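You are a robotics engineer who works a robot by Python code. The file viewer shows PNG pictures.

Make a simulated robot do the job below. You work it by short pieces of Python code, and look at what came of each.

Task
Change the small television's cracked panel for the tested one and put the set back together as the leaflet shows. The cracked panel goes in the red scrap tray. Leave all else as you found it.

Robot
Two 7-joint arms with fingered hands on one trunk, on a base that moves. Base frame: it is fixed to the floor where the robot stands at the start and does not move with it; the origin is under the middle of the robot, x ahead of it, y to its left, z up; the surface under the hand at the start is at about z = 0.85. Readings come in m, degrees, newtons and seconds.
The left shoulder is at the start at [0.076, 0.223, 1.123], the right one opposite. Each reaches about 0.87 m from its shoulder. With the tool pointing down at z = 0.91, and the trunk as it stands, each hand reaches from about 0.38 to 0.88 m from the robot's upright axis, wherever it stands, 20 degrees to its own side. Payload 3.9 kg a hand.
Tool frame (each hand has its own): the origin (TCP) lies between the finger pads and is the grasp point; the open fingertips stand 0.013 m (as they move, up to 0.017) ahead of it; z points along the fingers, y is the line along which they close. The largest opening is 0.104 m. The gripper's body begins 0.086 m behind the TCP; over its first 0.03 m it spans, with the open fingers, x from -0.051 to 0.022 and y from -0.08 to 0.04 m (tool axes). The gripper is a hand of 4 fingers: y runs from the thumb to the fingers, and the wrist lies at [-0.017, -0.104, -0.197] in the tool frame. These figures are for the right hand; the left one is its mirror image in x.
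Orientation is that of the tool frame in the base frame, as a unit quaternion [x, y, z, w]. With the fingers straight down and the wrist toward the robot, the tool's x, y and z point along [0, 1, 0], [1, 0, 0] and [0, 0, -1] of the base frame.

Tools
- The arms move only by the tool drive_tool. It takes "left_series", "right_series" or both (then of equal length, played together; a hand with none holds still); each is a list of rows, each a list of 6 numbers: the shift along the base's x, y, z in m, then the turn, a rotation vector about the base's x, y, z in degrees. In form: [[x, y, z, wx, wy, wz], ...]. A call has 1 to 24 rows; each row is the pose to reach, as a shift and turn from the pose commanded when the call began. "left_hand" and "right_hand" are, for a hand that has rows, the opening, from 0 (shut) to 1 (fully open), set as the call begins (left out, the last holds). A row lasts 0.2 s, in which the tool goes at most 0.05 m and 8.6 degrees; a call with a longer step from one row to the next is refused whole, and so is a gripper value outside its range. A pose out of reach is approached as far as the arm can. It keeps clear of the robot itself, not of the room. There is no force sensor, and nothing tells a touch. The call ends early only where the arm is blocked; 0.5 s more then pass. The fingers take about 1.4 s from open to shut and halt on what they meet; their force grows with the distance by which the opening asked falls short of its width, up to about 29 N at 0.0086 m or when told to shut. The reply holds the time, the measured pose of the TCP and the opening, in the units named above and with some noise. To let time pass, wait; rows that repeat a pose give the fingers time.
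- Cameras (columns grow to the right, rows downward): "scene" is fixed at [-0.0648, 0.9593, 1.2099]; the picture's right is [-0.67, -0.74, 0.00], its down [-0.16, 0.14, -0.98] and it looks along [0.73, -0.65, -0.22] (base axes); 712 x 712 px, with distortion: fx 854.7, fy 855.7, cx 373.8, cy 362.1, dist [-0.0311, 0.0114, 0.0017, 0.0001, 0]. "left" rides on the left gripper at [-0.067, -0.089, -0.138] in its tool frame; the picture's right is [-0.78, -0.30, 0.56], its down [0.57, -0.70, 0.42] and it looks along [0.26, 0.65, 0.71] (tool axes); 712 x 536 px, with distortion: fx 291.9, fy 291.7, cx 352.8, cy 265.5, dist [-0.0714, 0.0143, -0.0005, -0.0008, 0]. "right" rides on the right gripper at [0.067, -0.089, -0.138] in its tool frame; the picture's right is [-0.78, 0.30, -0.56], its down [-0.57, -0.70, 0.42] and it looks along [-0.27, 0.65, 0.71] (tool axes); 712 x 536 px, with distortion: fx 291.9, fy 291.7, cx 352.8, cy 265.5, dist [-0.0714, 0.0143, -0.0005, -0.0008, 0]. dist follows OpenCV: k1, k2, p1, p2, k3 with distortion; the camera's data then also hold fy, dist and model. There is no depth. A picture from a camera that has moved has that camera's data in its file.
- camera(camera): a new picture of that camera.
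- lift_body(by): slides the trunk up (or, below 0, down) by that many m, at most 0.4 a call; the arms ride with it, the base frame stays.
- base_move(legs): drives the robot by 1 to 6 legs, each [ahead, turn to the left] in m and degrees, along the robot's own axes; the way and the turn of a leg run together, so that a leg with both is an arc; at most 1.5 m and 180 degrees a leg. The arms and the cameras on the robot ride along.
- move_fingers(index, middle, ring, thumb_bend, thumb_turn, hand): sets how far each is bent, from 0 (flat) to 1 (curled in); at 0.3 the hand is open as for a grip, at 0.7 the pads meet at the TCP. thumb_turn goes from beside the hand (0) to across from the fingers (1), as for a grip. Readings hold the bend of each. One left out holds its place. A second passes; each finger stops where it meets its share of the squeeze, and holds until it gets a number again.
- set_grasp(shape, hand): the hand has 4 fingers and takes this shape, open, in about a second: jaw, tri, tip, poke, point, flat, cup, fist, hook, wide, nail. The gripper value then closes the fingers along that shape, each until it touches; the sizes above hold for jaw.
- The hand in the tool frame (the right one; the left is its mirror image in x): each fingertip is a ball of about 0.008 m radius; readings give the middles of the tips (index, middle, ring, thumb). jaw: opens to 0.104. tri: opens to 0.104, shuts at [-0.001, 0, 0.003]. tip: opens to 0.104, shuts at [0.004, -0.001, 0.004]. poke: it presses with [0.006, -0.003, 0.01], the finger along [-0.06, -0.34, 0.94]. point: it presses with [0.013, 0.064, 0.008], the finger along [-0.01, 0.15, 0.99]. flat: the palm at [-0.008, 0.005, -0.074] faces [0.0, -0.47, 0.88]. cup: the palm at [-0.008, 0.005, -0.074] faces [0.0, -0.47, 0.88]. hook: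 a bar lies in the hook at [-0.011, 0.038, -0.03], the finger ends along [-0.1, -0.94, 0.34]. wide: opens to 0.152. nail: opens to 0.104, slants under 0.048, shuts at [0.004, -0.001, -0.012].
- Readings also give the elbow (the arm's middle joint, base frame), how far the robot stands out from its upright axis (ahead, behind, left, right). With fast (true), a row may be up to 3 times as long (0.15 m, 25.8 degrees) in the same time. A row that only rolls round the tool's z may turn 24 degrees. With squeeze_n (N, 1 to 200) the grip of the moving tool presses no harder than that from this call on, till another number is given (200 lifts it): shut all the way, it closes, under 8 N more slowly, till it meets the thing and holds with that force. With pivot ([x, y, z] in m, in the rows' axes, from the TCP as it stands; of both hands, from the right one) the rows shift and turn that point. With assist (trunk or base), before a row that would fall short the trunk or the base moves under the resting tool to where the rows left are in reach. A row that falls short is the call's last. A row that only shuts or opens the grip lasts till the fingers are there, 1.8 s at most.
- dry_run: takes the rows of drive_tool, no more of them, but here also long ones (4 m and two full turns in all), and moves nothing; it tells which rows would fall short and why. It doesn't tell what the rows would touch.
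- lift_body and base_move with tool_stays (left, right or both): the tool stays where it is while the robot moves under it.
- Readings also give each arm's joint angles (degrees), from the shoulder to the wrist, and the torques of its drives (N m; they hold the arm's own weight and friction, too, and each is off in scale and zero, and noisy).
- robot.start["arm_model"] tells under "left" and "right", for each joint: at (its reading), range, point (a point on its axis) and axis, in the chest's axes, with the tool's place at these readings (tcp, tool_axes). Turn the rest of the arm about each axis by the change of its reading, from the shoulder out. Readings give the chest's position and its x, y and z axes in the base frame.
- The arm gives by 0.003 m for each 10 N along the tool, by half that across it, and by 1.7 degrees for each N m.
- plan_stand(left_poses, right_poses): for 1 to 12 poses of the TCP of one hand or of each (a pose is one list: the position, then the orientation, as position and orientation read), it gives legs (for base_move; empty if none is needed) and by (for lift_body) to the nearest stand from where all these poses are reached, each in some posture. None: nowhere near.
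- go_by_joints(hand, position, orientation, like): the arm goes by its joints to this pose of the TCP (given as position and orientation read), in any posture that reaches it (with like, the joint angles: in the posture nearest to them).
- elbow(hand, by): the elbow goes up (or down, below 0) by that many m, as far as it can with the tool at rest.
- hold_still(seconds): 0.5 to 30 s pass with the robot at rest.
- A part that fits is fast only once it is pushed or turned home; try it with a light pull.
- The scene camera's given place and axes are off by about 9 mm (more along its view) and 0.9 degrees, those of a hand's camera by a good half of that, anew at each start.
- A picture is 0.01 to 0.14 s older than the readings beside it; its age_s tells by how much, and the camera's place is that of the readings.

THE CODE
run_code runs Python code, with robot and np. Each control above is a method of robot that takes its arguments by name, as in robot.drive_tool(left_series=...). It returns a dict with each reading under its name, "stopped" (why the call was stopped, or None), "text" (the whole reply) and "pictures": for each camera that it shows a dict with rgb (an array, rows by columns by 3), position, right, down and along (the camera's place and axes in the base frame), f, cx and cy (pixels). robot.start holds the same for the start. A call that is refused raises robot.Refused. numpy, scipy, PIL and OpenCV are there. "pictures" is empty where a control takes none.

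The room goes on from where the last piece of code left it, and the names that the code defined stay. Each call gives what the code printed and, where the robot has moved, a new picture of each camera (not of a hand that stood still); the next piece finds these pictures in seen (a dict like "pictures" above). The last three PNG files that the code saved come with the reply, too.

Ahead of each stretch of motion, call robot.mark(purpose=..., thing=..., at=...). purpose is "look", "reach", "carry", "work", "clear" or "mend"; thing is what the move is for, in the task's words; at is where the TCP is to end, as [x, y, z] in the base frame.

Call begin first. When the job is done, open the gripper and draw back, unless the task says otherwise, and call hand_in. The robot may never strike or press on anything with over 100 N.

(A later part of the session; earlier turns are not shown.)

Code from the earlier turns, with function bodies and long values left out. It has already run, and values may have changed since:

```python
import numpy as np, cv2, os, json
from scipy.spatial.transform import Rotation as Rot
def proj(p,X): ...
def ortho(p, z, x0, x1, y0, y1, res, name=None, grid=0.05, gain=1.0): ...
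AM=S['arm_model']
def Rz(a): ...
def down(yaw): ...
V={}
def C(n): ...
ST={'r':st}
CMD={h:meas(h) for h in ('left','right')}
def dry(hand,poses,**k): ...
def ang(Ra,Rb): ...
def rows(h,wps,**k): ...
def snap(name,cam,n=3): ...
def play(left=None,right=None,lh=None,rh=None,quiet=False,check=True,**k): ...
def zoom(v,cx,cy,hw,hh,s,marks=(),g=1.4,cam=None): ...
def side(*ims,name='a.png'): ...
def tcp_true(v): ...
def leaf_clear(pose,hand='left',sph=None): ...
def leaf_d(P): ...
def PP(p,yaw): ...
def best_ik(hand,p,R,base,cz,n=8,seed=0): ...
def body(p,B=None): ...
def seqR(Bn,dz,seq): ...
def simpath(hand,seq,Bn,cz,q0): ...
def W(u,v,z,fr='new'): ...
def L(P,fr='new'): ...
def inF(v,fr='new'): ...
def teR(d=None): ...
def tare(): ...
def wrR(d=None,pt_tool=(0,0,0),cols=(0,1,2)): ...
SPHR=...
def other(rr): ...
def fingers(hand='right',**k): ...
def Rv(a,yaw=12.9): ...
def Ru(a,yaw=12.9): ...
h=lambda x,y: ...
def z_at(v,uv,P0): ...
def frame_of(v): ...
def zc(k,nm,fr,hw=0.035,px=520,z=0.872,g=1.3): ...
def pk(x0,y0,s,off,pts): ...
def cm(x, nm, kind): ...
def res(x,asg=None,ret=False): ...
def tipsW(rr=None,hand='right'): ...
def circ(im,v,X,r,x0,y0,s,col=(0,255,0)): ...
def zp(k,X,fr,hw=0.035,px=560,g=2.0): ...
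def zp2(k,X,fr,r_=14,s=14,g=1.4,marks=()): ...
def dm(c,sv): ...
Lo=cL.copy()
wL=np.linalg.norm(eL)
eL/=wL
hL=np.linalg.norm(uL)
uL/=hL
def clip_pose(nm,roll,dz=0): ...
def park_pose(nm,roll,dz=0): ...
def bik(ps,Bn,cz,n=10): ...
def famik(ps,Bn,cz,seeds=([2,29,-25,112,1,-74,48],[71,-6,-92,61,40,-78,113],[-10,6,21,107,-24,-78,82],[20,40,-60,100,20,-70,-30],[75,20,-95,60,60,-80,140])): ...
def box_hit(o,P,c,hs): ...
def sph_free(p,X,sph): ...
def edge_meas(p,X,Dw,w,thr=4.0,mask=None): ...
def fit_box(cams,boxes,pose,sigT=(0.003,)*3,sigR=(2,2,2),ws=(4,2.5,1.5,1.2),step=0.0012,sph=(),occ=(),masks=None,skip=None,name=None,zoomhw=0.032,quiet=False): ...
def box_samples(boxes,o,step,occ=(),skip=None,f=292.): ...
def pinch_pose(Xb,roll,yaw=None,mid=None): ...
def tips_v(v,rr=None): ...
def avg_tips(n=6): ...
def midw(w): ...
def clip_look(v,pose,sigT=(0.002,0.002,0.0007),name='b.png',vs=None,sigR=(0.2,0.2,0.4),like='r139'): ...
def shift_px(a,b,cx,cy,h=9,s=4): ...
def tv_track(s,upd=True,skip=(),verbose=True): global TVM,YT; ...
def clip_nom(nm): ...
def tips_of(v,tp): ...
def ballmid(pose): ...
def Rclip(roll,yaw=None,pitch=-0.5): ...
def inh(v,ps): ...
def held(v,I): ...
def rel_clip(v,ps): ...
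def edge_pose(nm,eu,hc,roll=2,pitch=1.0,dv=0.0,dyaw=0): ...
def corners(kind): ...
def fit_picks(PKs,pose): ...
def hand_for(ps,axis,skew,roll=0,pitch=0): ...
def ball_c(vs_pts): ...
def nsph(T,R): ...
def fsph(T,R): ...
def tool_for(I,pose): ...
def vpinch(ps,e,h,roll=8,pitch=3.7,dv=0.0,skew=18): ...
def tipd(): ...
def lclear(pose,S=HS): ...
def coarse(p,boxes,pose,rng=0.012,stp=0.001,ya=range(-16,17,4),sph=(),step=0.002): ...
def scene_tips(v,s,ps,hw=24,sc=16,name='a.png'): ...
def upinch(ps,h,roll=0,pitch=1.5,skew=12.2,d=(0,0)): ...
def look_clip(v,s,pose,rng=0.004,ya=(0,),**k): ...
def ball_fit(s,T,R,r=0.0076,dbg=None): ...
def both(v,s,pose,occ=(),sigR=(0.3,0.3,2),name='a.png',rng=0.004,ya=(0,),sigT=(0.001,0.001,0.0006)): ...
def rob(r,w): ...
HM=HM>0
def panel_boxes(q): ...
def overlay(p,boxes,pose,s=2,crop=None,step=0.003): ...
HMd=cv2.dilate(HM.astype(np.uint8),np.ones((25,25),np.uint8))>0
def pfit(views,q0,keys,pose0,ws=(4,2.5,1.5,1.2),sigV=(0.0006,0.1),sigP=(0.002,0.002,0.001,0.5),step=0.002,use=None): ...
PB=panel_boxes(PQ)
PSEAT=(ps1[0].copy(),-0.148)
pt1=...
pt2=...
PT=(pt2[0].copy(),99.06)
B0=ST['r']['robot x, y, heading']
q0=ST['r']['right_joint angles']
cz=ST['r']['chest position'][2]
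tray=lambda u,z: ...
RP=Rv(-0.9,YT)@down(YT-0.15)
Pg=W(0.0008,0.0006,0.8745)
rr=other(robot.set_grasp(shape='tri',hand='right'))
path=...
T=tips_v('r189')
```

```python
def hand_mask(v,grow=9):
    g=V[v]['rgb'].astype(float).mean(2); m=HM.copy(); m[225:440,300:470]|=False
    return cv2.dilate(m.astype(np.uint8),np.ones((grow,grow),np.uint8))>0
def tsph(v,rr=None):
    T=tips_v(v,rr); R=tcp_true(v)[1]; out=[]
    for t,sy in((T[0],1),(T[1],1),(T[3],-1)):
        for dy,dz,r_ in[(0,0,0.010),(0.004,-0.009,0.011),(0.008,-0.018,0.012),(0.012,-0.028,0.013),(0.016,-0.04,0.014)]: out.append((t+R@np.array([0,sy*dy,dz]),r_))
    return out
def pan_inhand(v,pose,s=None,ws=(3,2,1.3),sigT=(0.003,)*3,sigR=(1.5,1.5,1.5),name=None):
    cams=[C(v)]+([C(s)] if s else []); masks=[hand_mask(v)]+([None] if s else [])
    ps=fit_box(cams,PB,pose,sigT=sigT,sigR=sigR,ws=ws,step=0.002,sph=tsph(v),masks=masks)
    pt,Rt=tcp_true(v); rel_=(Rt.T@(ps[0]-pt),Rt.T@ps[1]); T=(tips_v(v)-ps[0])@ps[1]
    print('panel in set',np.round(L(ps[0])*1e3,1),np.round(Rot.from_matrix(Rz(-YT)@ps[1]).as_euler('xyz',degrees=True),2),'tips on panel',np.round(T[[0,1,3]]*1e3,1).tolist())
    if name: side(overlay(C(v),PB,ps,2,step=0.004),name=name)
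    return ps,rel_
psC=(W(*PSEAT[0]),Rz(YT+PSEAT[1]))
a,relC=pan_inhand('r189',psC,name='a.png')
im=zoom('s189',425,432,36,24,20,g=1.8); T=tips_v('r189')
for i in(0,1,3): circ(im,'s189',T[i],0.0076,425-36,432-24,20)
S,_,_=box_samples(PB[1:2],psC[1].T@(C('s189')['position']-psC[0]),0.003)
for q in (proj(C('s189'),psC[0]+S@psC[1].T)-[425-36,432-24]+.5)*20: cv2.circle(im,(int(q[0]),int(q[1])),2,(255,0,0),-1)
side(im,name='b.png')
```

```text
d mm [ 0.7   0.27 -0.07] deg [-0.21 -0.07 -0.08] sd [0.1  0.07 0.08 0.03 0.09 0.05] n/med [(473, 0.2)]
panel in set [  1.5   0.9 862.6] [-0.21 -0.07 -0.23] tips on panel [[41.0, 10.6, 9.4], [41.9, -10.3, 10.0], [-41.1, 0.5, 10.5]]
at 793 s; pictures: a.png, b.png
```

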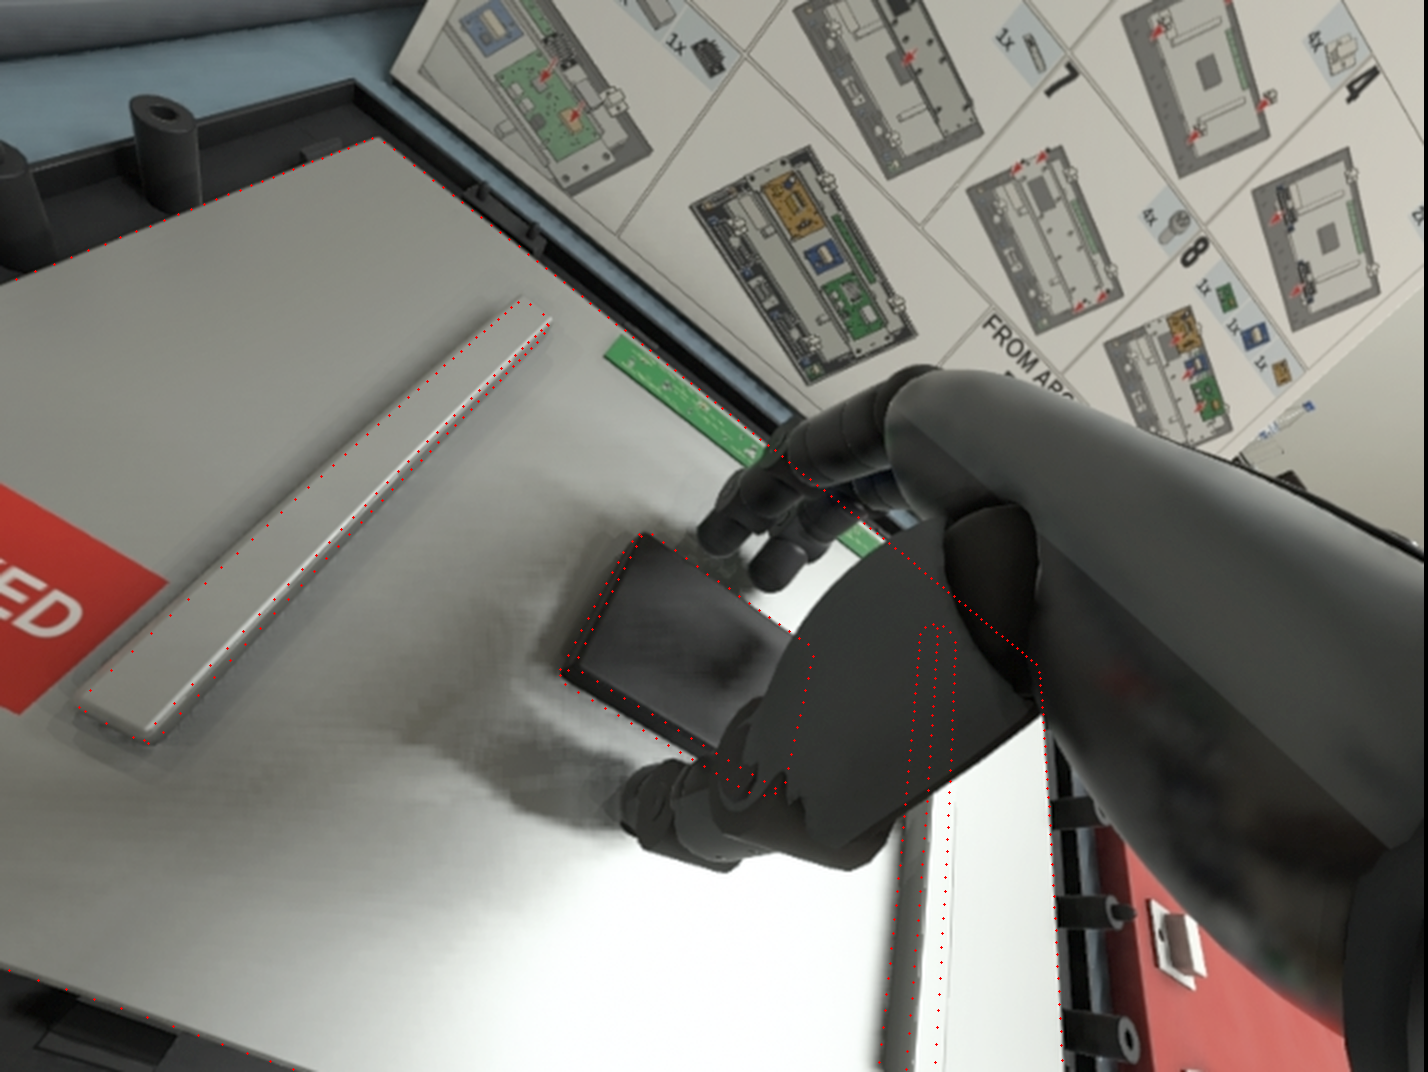

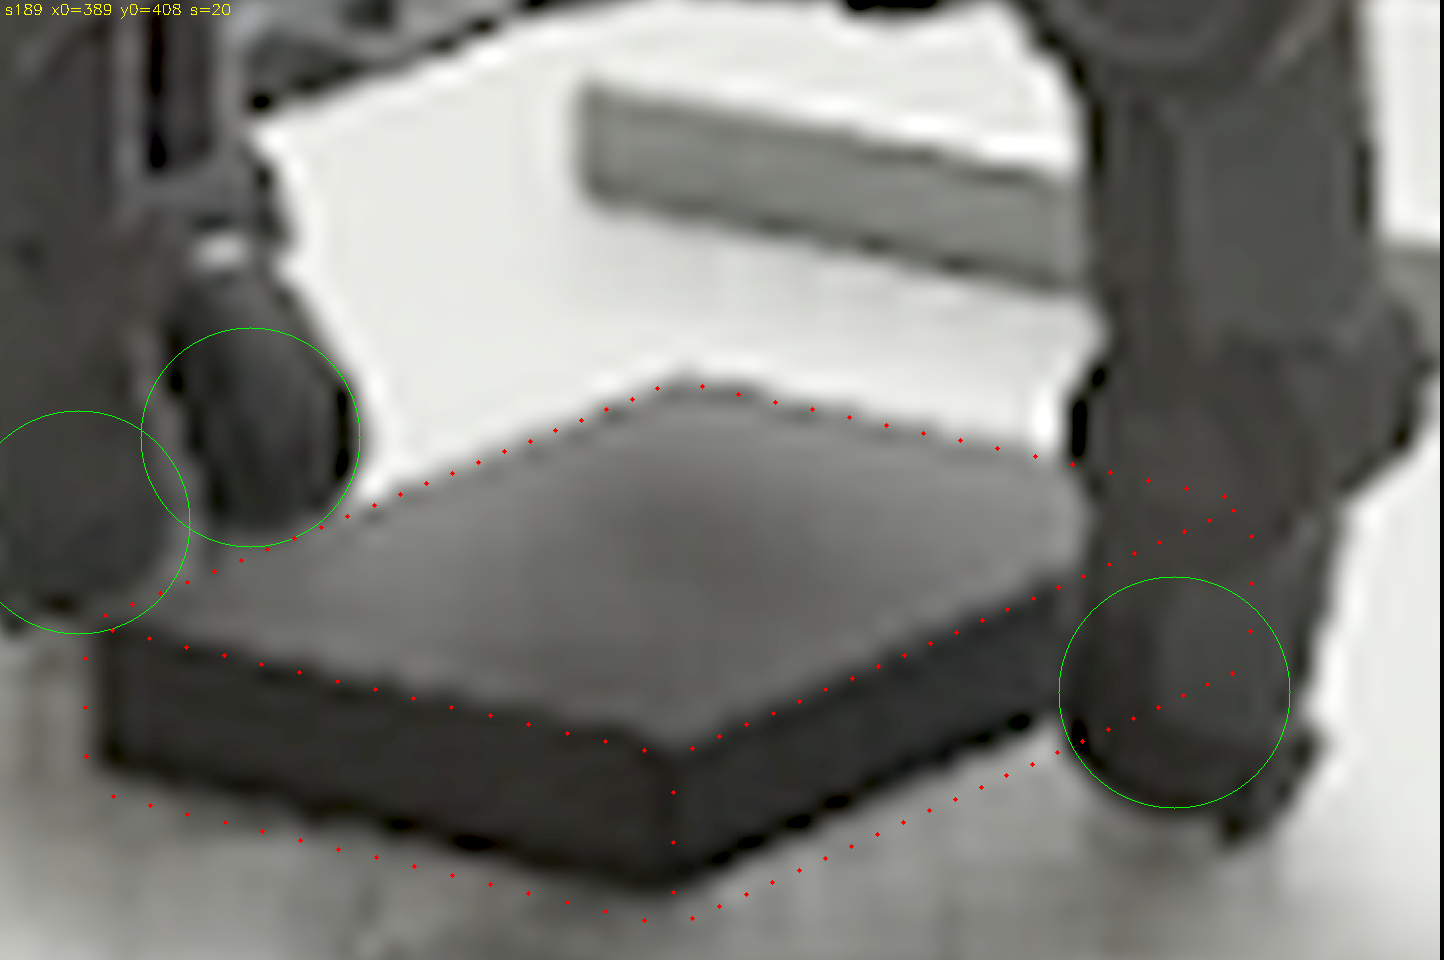

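```python
RP=Rv(-1.4,YT)@down(YT-0.2)
Pg=W(0.0010,0.0006,0.8736)
play(right=[(Pg,RP)])
play(right=[(Pg,RP)]*3,rh=0.0)
print(ST['r']['right_fingertips'],ST['r']['right_bend'],np.round(wrR(),1))
snap('r190','right',3); snap('s190','scene',4)
psC=(W(*PSEAT[0]),Rz(YT+PSEAT[1]))
a,relC=pan_inhand('r190',psC)
def tipsview(v,s,ps,name='b.png',hw=40,hh=24,sc=18):
    T=tips_v(v); c_=np.round(proj(C(s),T[[0,1,3]].mean(0))).astype(int)+[3,-3]; im=zoom(s,*c_,hw,hh,sc,g=1.8)
    for i in(0,1,3): circ(im,s,T[i],0.0076,c_[0]-hw,c_[1]-hh,sc)
    S,_,_=box_samples(PB[1:2],ps[1].T@(C(s)['position']-ps[0]),0.003)
    for q in (proj(C(s),ps[0]+S@ps[1].T)-(c_-[hw,hh])+.5)*sc: cv2.circle(im,(int(q[0]),int(q[1])),2,(255,0,0),-1)
    side(im,name=name)
tipsview('r190','s190',psC); side(zoom('r190',356,330,110,110,4,g=1.8),name='a.png'); tv_track('s190',upd=False)
```

```text
right p [0.6955 0.1919 0.8772] err mm [1.6 0.5 3.6] deg [-0.08  0.5   0.15] w 0.0688 q [12.3, 56.4, -45.0, 116.8, 9.6, -70.1, 77.9] tq [8.92, 5.91, 5.1, 3.13, -0.71, 0.06, -0.16]
t 793.8 stopped None chest [0.1154, 0.1725, 1.2723]
right p [0.6943 0.1926 0.8769] err mm [0.4 1.2 3.3] deg [0.19 0.11 0.15] w 0.0497 q [12.1, 56.4, -45.0, 116.9, 9.1, -69.8, 78.1] tq [9.09, 6.72, 6.23, 2.36, -1.09, -0.11, -0.12]
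t 795.7 stopped None chest [0.1151, 0.1726, 1.2722]
[[0.0086, 0.0303, 0.0037], [-0.0111, 0.0299, 0.0037], [-0.0296, -0.0079, -0.0551], [-0.0011, -0.0396, 0.0034]] [0.53, 0.53, 0.95, 0.48, 1.0] [-3.1 -0.4  2.6  0.   0.   0. ]
d mm [0.9  0.65 0.01] deg [-0.18 -0.    0.03] sd [0.1  0.06 0.08 0.03 0.08 0.05] n/med [(482, 0.21)]
panel in set [  1.7   1.3 862.7] [-0.18 -0.   -0.11] tips on panel [[31.4, 9.7, 11.1], [31.1, -10.0, 10.9], [-38.5, -0.2, 9.9]]
set moved mm [-12.45  -5.66] deg -3.185 n 10 med 0.20 max 0.69
at 796 s; pictures: scene, right, b.png, a.png
```

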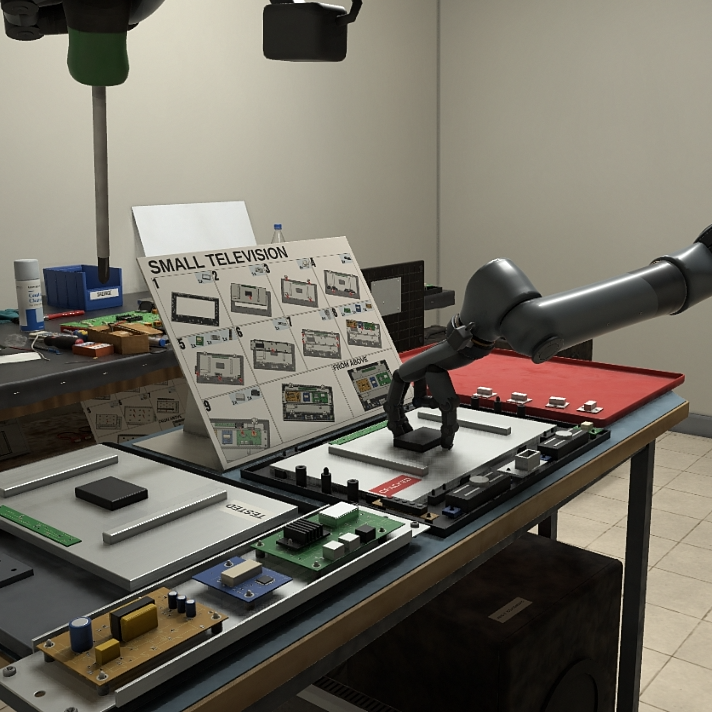

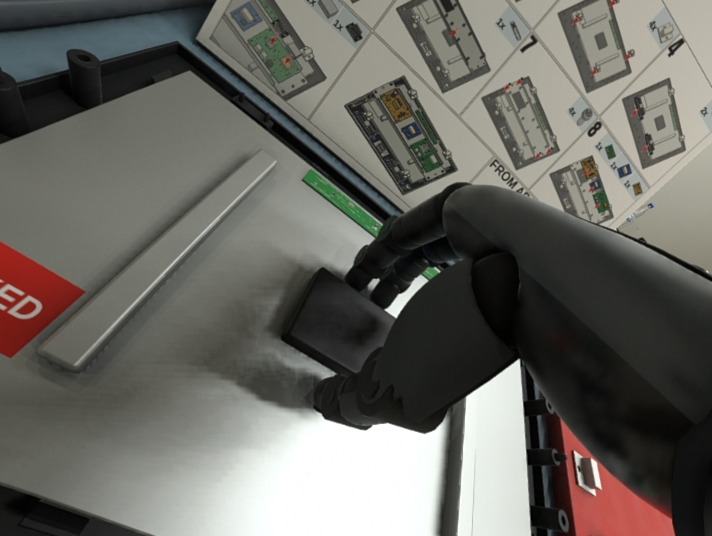

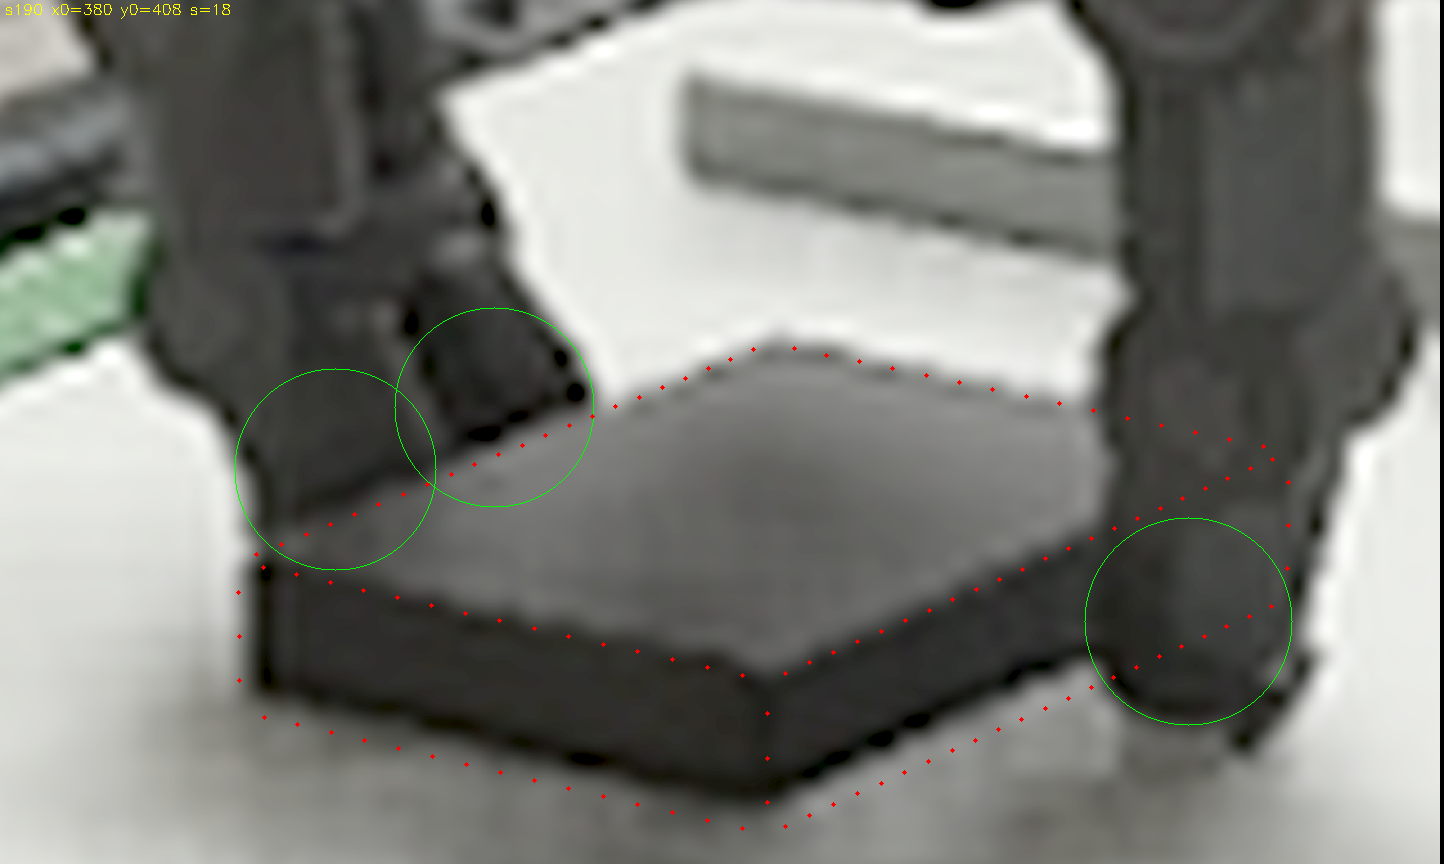

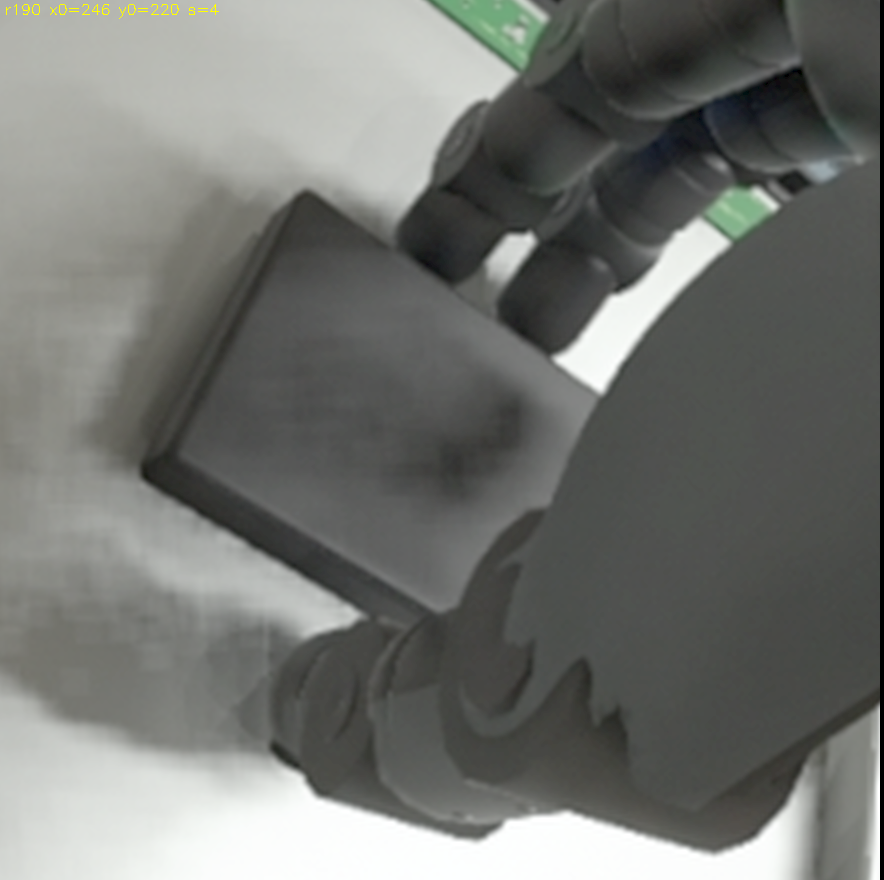

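```python
RP=Rv(-0.3,YT)@down(YT-0.2)
Pg=W(0.0012,0.0008,0.8757)
play(right=rows('right',[(Pg,RP)],n=3,ease=False)+[(Pg,RP)]*2)
print(ST['r']['right_fingertips'],ST['r']['right_bend'],np.round(wrR(),1))
snap('r191','right',3); snap('s191','scene',4)
a,relC=pan_inhand('r191',psC)
tipsview('r191','s191',psC); side(zoom('r191',356,330,110,110,4,g=1.8),name='a.png'); tv_track('s191',upd=False)
```

```text
right p [0.6946 0.1924 0.8766] err mm [0.6 0.7 0.9] deg [-0.02 -0.03  0.15] w 0.0386 q [12.5, 56.5, -44.9, 116.9, 10.6, -70.2, 77.3] tq [10.16, 7.07, 8.59, 3.53, -2.02, 0.14, 0.02]
t 797.2 stopped None chest [0.1159, 0.1727, 1.2722]
[[0.0088, 0.0269, 0.004], [-0.011, 0.0269, 0.0044], [-0.0296, -0.0069, -0.0579], [0.0007, -0.0313, 0.0029]] [0.55, 0.55, 0.98, 0.59, 1.0] [-4.2 -0.9 -2.2  0.   0.   0. ]
d mm [ 1.58  0.59 -0.02] deg [-0.2  -0.07 -0.05] sd [0.1  0.06 0.08 0.03 0.09 0.05] n/med [(496, 0.23)]
panel in set [  2.4   1.2 862.7] [-0.2  -0.07 -0.19] tips on panel [[28.2, 9.8, 9.8], [28.3, -10.0, 9.3], [-30.0, 1.4, 10.7]]
set moved mm [-12.43  -5.69] deg -3.190 n 10 med 0.20 max 0.66
at 797 s; pictures: scene, right, b.png, a.png
```

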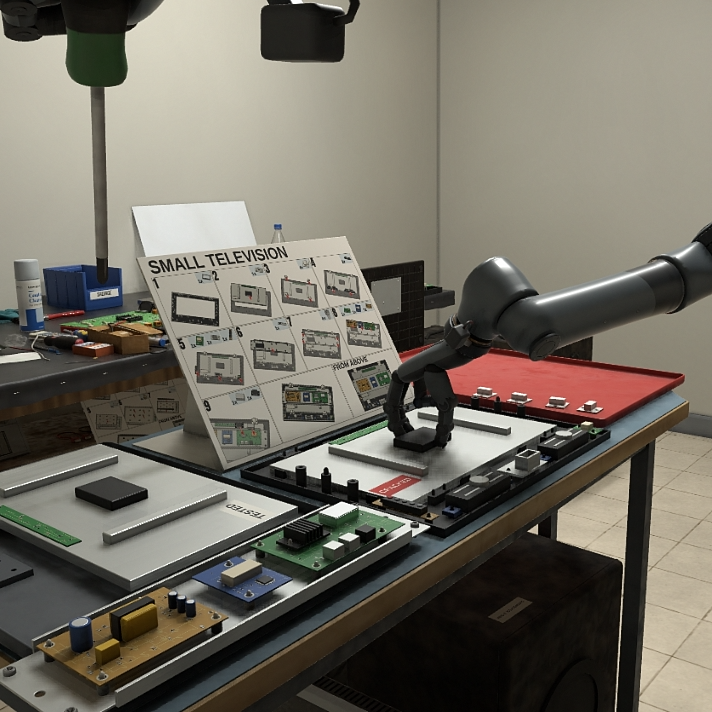

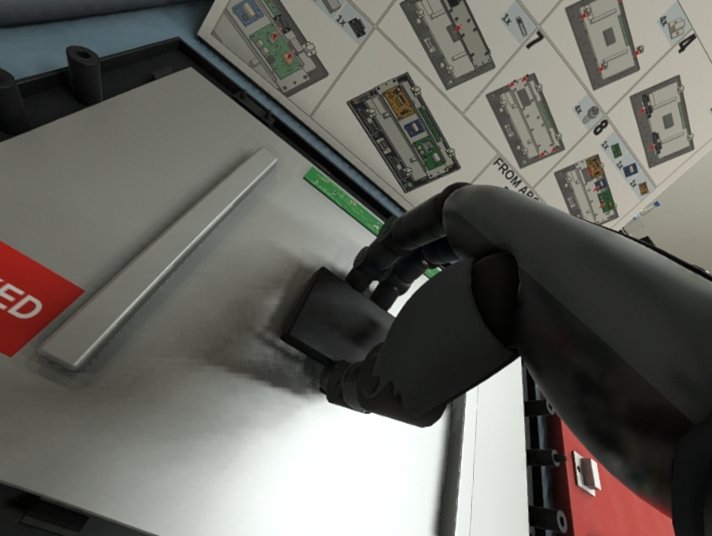

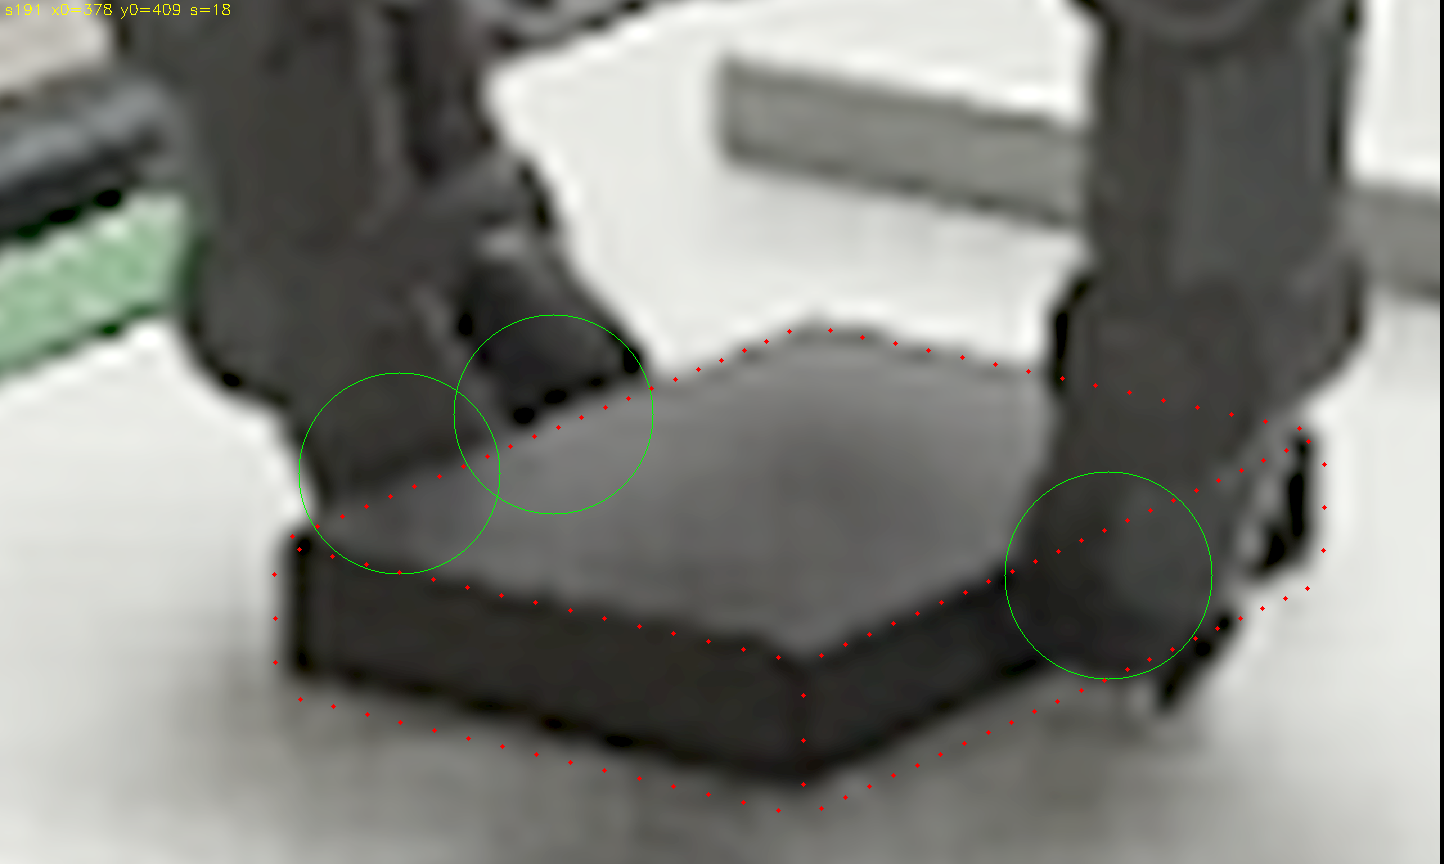

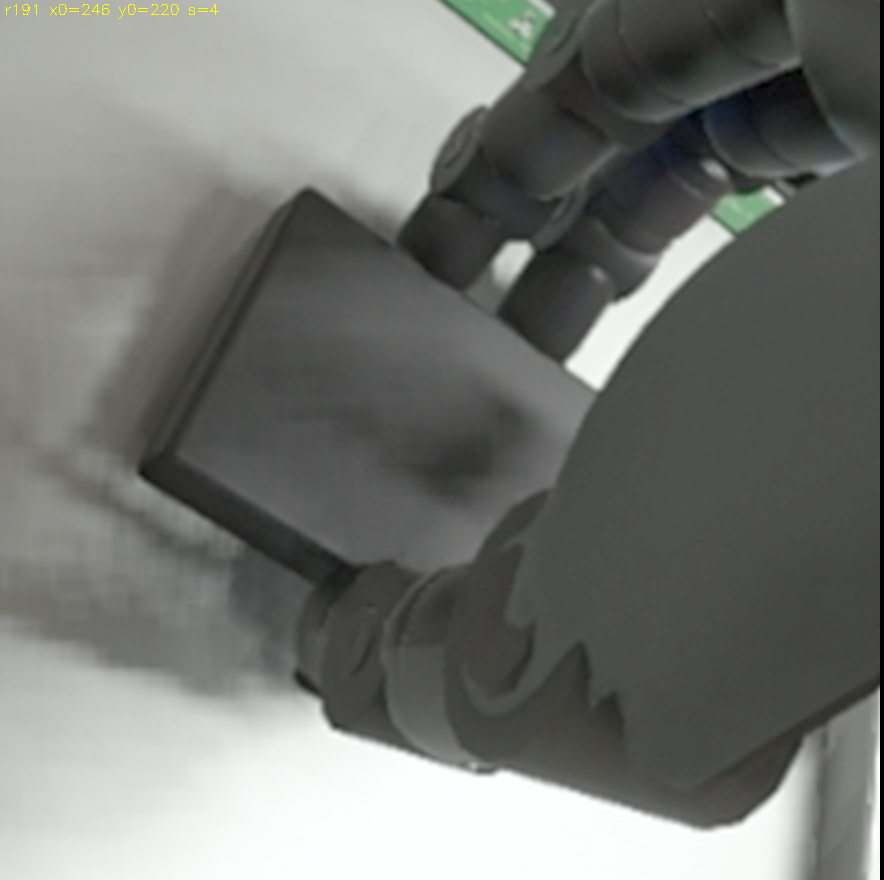

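```python
rel0=relC; tare()
robot.mark(purpose='carry',thing='cracked panel',at=[round(float(x),3) for x in W(0.07,-0.468,0.876)])
P1=Pg+[0,0,0.014]
play(right=rows('right',[(P1,RP)],n=6))
print(ST['r']['right_fingertips'],ST['r']['right_bend'],np.round(wrR(),1))
snap('r192','right',2); snap('s192','scene',2)
def held_pose(v,rel_): pt,Rt=tcp_true(v); return (pt+Rt@rel_[0],Rt@rel_[1])
def drel(a,b): print('in-hand change mm',np.round((b[0]-a[0])*1e3,2),'deg',np.round(np.degrees(Rot.from_matrix(b[1]@a[1].T).as_rotvec()),2))
a,rel1=pan_inhand('r192',held_pose('r192',rel0),ws=(6,4,2,1.3),sigR=(3,3,2),name='c.png'); drel(rel0,rel1)
tipsview('r192','s192',a); tv_track('s192',upd=False); side(zoom('s192',430,455,190,80,5,g=1.4),name='a.png')
```

```text
right p [0.6952 0.1927 0.8895] err mm [ 1.2  1.  -0.2] deg [ 0.06 -0.1   0.22] w 0.037 q [13.2, 57.9, -44.5, 118.8, 11.9, -71.5, 77.6] tq [12.65, 8.02, 10.38, 6.12, -2.33, 0.43, 0.16]
t 799.0 stopped None chest [0.1177, 0.1737, 1.2731]
[[0.0088, 0.0269, 0.004], [-0.011, 0.0276, 0.0039], [-0.0298, -0.004, -0.0645], [0.0007, -0.0313, 0.0029]] [0.55, 0.55, 1.0, 0.6, 1.0] [ 3.2 -0.4 -6.8  0.   0.   0. ]
d mm [0.51 0.47 0.23] deg [0.34 0.57 0.11] sd [0.1  0.07 0.11 0.05 0.11 0.06] n/med [(499, 0.32)]
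panel in set [  2.7   2.1 876. ] [ 0.14  0.4  -0.09] tips on panel [[27.6, 9.3, 9.8], [28.4, -10.5, 9.9], [-30.6, 1.0, 10.2]]
in-hand change mm [ 0.47  0.51 -0.23] deg [ 0.57  0.35 -0.11]
set moved mm [-12.23  -5.43] deg -3.150 n 6 med 0.23 max 0.44
at 799 s; pictures: scene, right, c.png, b.png, a.png
```

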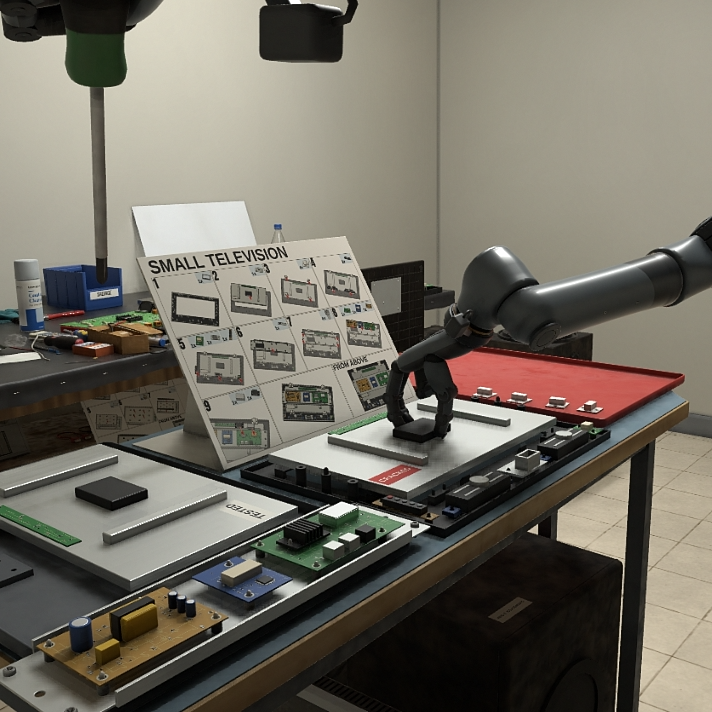

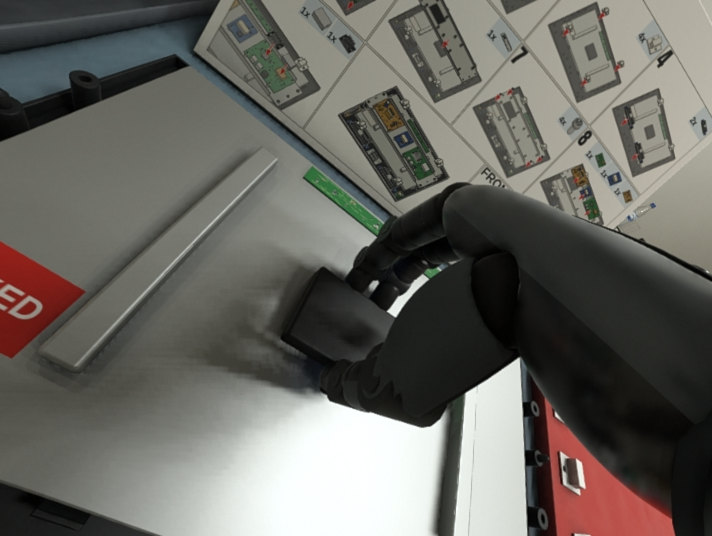

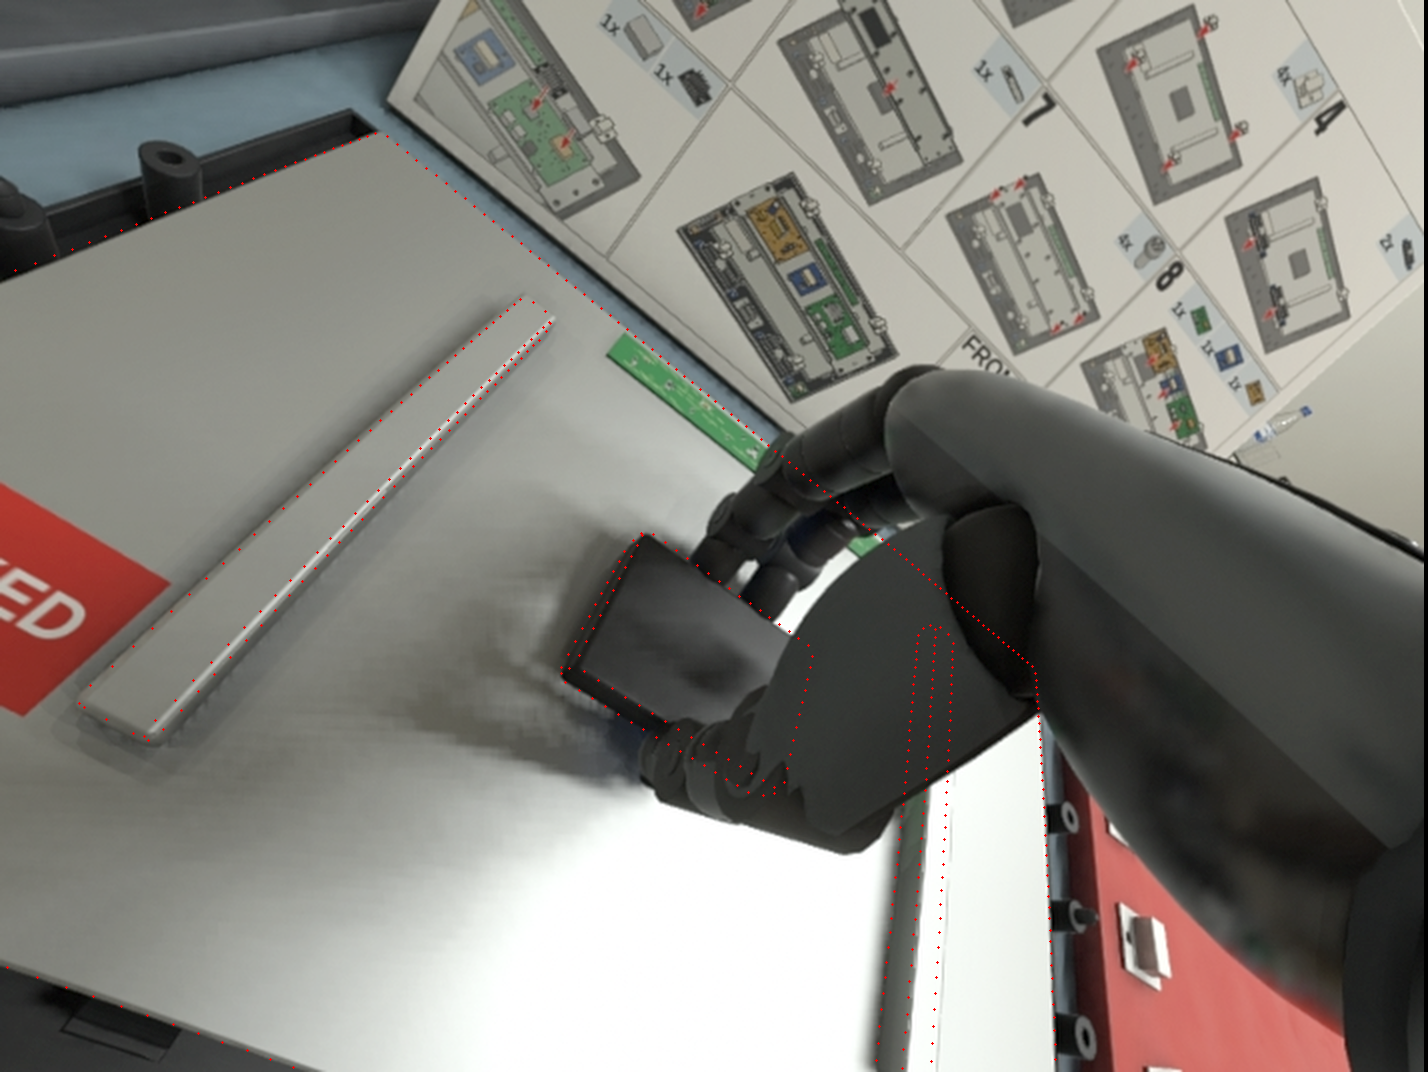

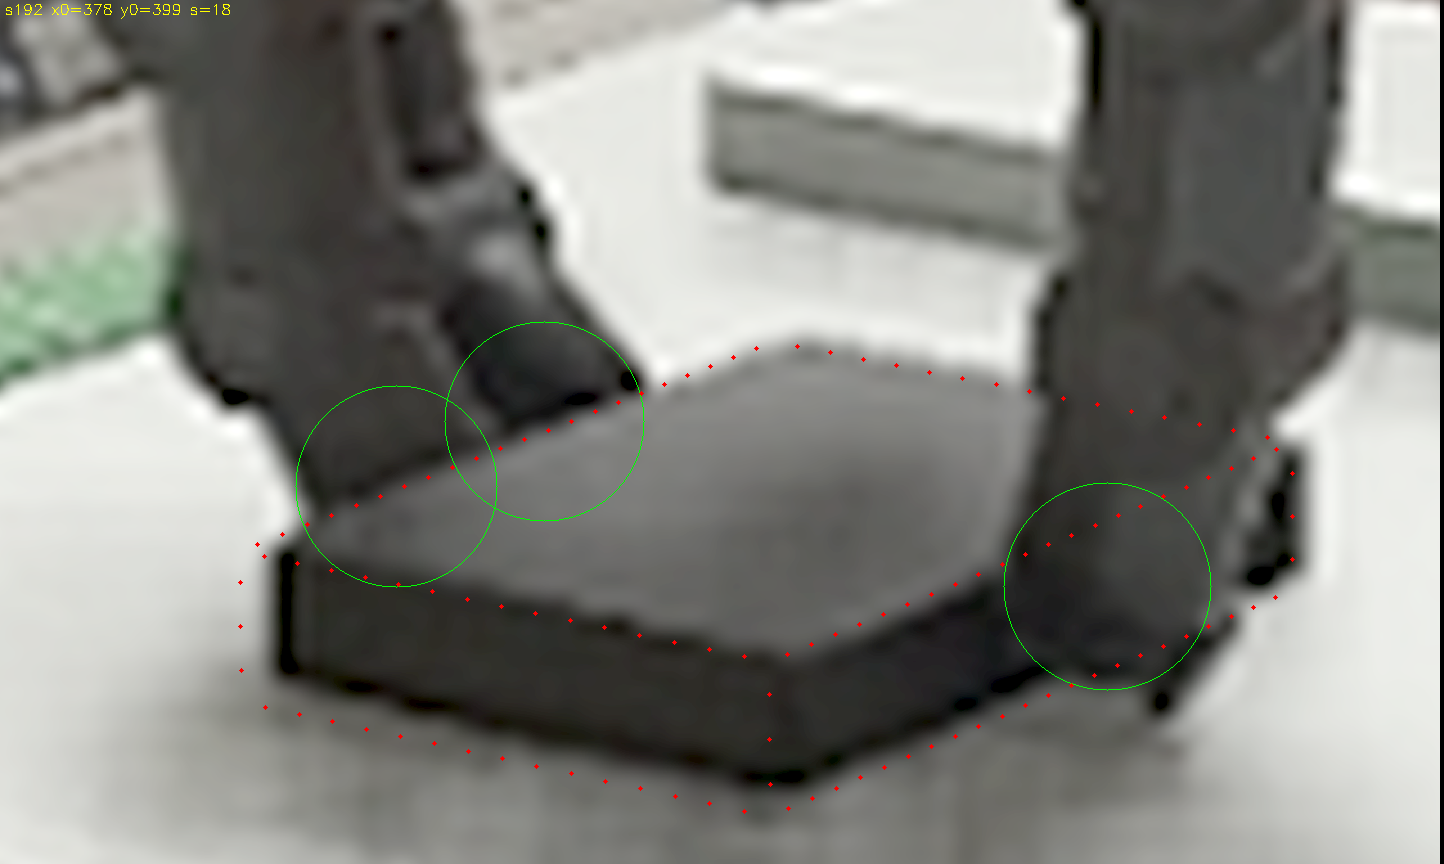

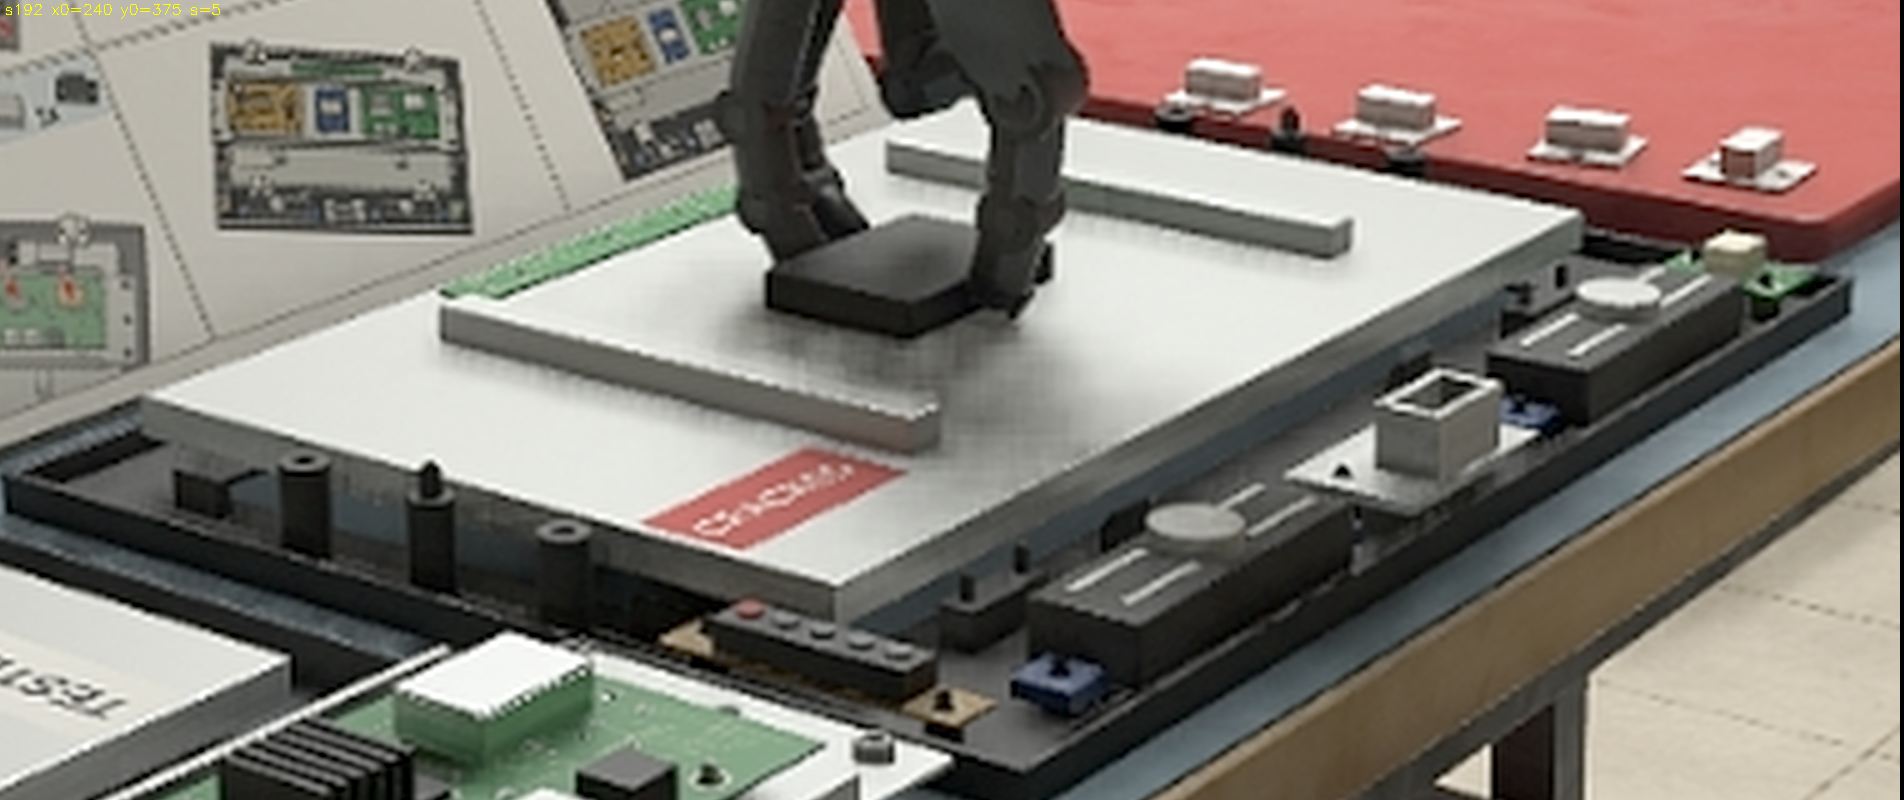

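```python
side(ortho(inF('r188'),0.865,-0.2,0.45,-0.7,-0.15,0.0007),ortho(inF('r169'),0.865,-0.2,0.45,-0.7,-0.15,0.0007),name='a.png')
per=np.array([[su*0.1071,t*0.1818,z] for su in(-1,1) for t in np.linspace(-1,1,19) for z in(0,-0.01)]+[[t*0.1071,sv*0.1818,z] for sv in(-1,1) for t in np.linspace(-1,1,11) for z in(0,-0.01)])
def pan_clear(pose,rel_):
    p,R=pose; X=p+R@rel_[0]+per@(R@rel_[1]).T; return min(leaf_d(x) for x in X),X[:,2].min()
def Rp(a): return Rz(a)@RP
wps=[(W(0.001,0.001,0.912),RP,0.012),(W(0.0,-0.03,0.926),Rp(-1),0.025),(W(-0.005,-0.20,0.928),Rp(-17)),(W(0.02,-0.36,0.926),Rp(-55)),(W(0.068,-0.464,0.912),Rp(-88)),(W(0.07,-0.466,0.897),Rp(-90),0.015)]
path=rows('right',wps,v=0.035,w=6.5,rnd=0.9)
for p in path: print(np.round(L(p[0]),3),round(ang(p[1],RP)),np.round(pan_clear(p,rel1),3),round(leaf_clear(p,'right',SPHR),3))
print(dry('right',path[1::2]+[path[-1],(W(0.07,-0.466,0.876),Rp(-90))]))
print(L(Lo),eL,wL,hL,uL)
```

```text
[0.001 0.001 0.896] 0 [0.052 0.871] 0.062
[ 0.001 -0.002  0.907] 0 [0.057 0.883] 0.068
[ 0.001 -0.014  0.918] 0 [0.06  0.893] 0.073
[-0.    -0.039  0.924] 2 [0.06 0.9 ] 0.076
[-0.001 -0.071  0.926] 5 [0.053 0.902] 0.079
[-0.002 -0.104  0.927] 8 [0.046 0.902] 0.081
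[-0.003 -0.138  0.927] 11 [0.039 0.903] 0.083
[-0.004 -0.171  0.928] 14 [0.032 0.903] 0.085
[-0.003 -0.203  0.928] 18 [0.023 0.903] 0.089
[-0.    -0.23   0.928] 24 [0.007 0.903] 0.102
[ 0.004 -0.257  0.927] 30 [0.002 0.903] 0.12
[ 0.008 -0.283  0.927] 37 [0.001 0.902] 0.142
[ 0.012 -0.309  0.927] 43 [0.011 0.902] 0.167
[ 0.016 -0.336  0.926] 49 [0.025 0.902] 0.189
[ 0.022 -0.36   0.925] 56 [0.032 0.9  ] 0.176
[ 0.03  -0.381  0.923] 62 [0.029 0.898] 0.163
[ 0.039 -0.401  0.92 ] 68 [0.028 0.896] 0.153
[ 0.048 -0.421  0.918] 74 [0.062 0.893] 0.149
[ 0.057 -0.44   0.915] 81 [0.103 0.89 ] 0.15
[ 0.065 -0.457  0.91 ] 87 [0.136 0.886] 0.156
[ 0.069 -0.465  0.903] 89 [0.149 0.878] 0.159
[ 0.07  -0.466  0.897] 90 [0.151 0.872] 0.159
every row is in reach
right fingertips at the last pose, as now bent (base frame): [[0.854, -0.282, 0.872], [0.835, -0.286, 0.872], [0.811, -0.258, 0.94], [0.836, -0.226, 0.873]]
[0.15736717 0.21295797 0.854483  ] [ 0.16400084 -0.98645734 -0.00237649] 0.42022964309930516 0.30500972992272884 [0.43176869 0.06961605 0.89929384]
at 799 s; pictures: scene, a.png
```

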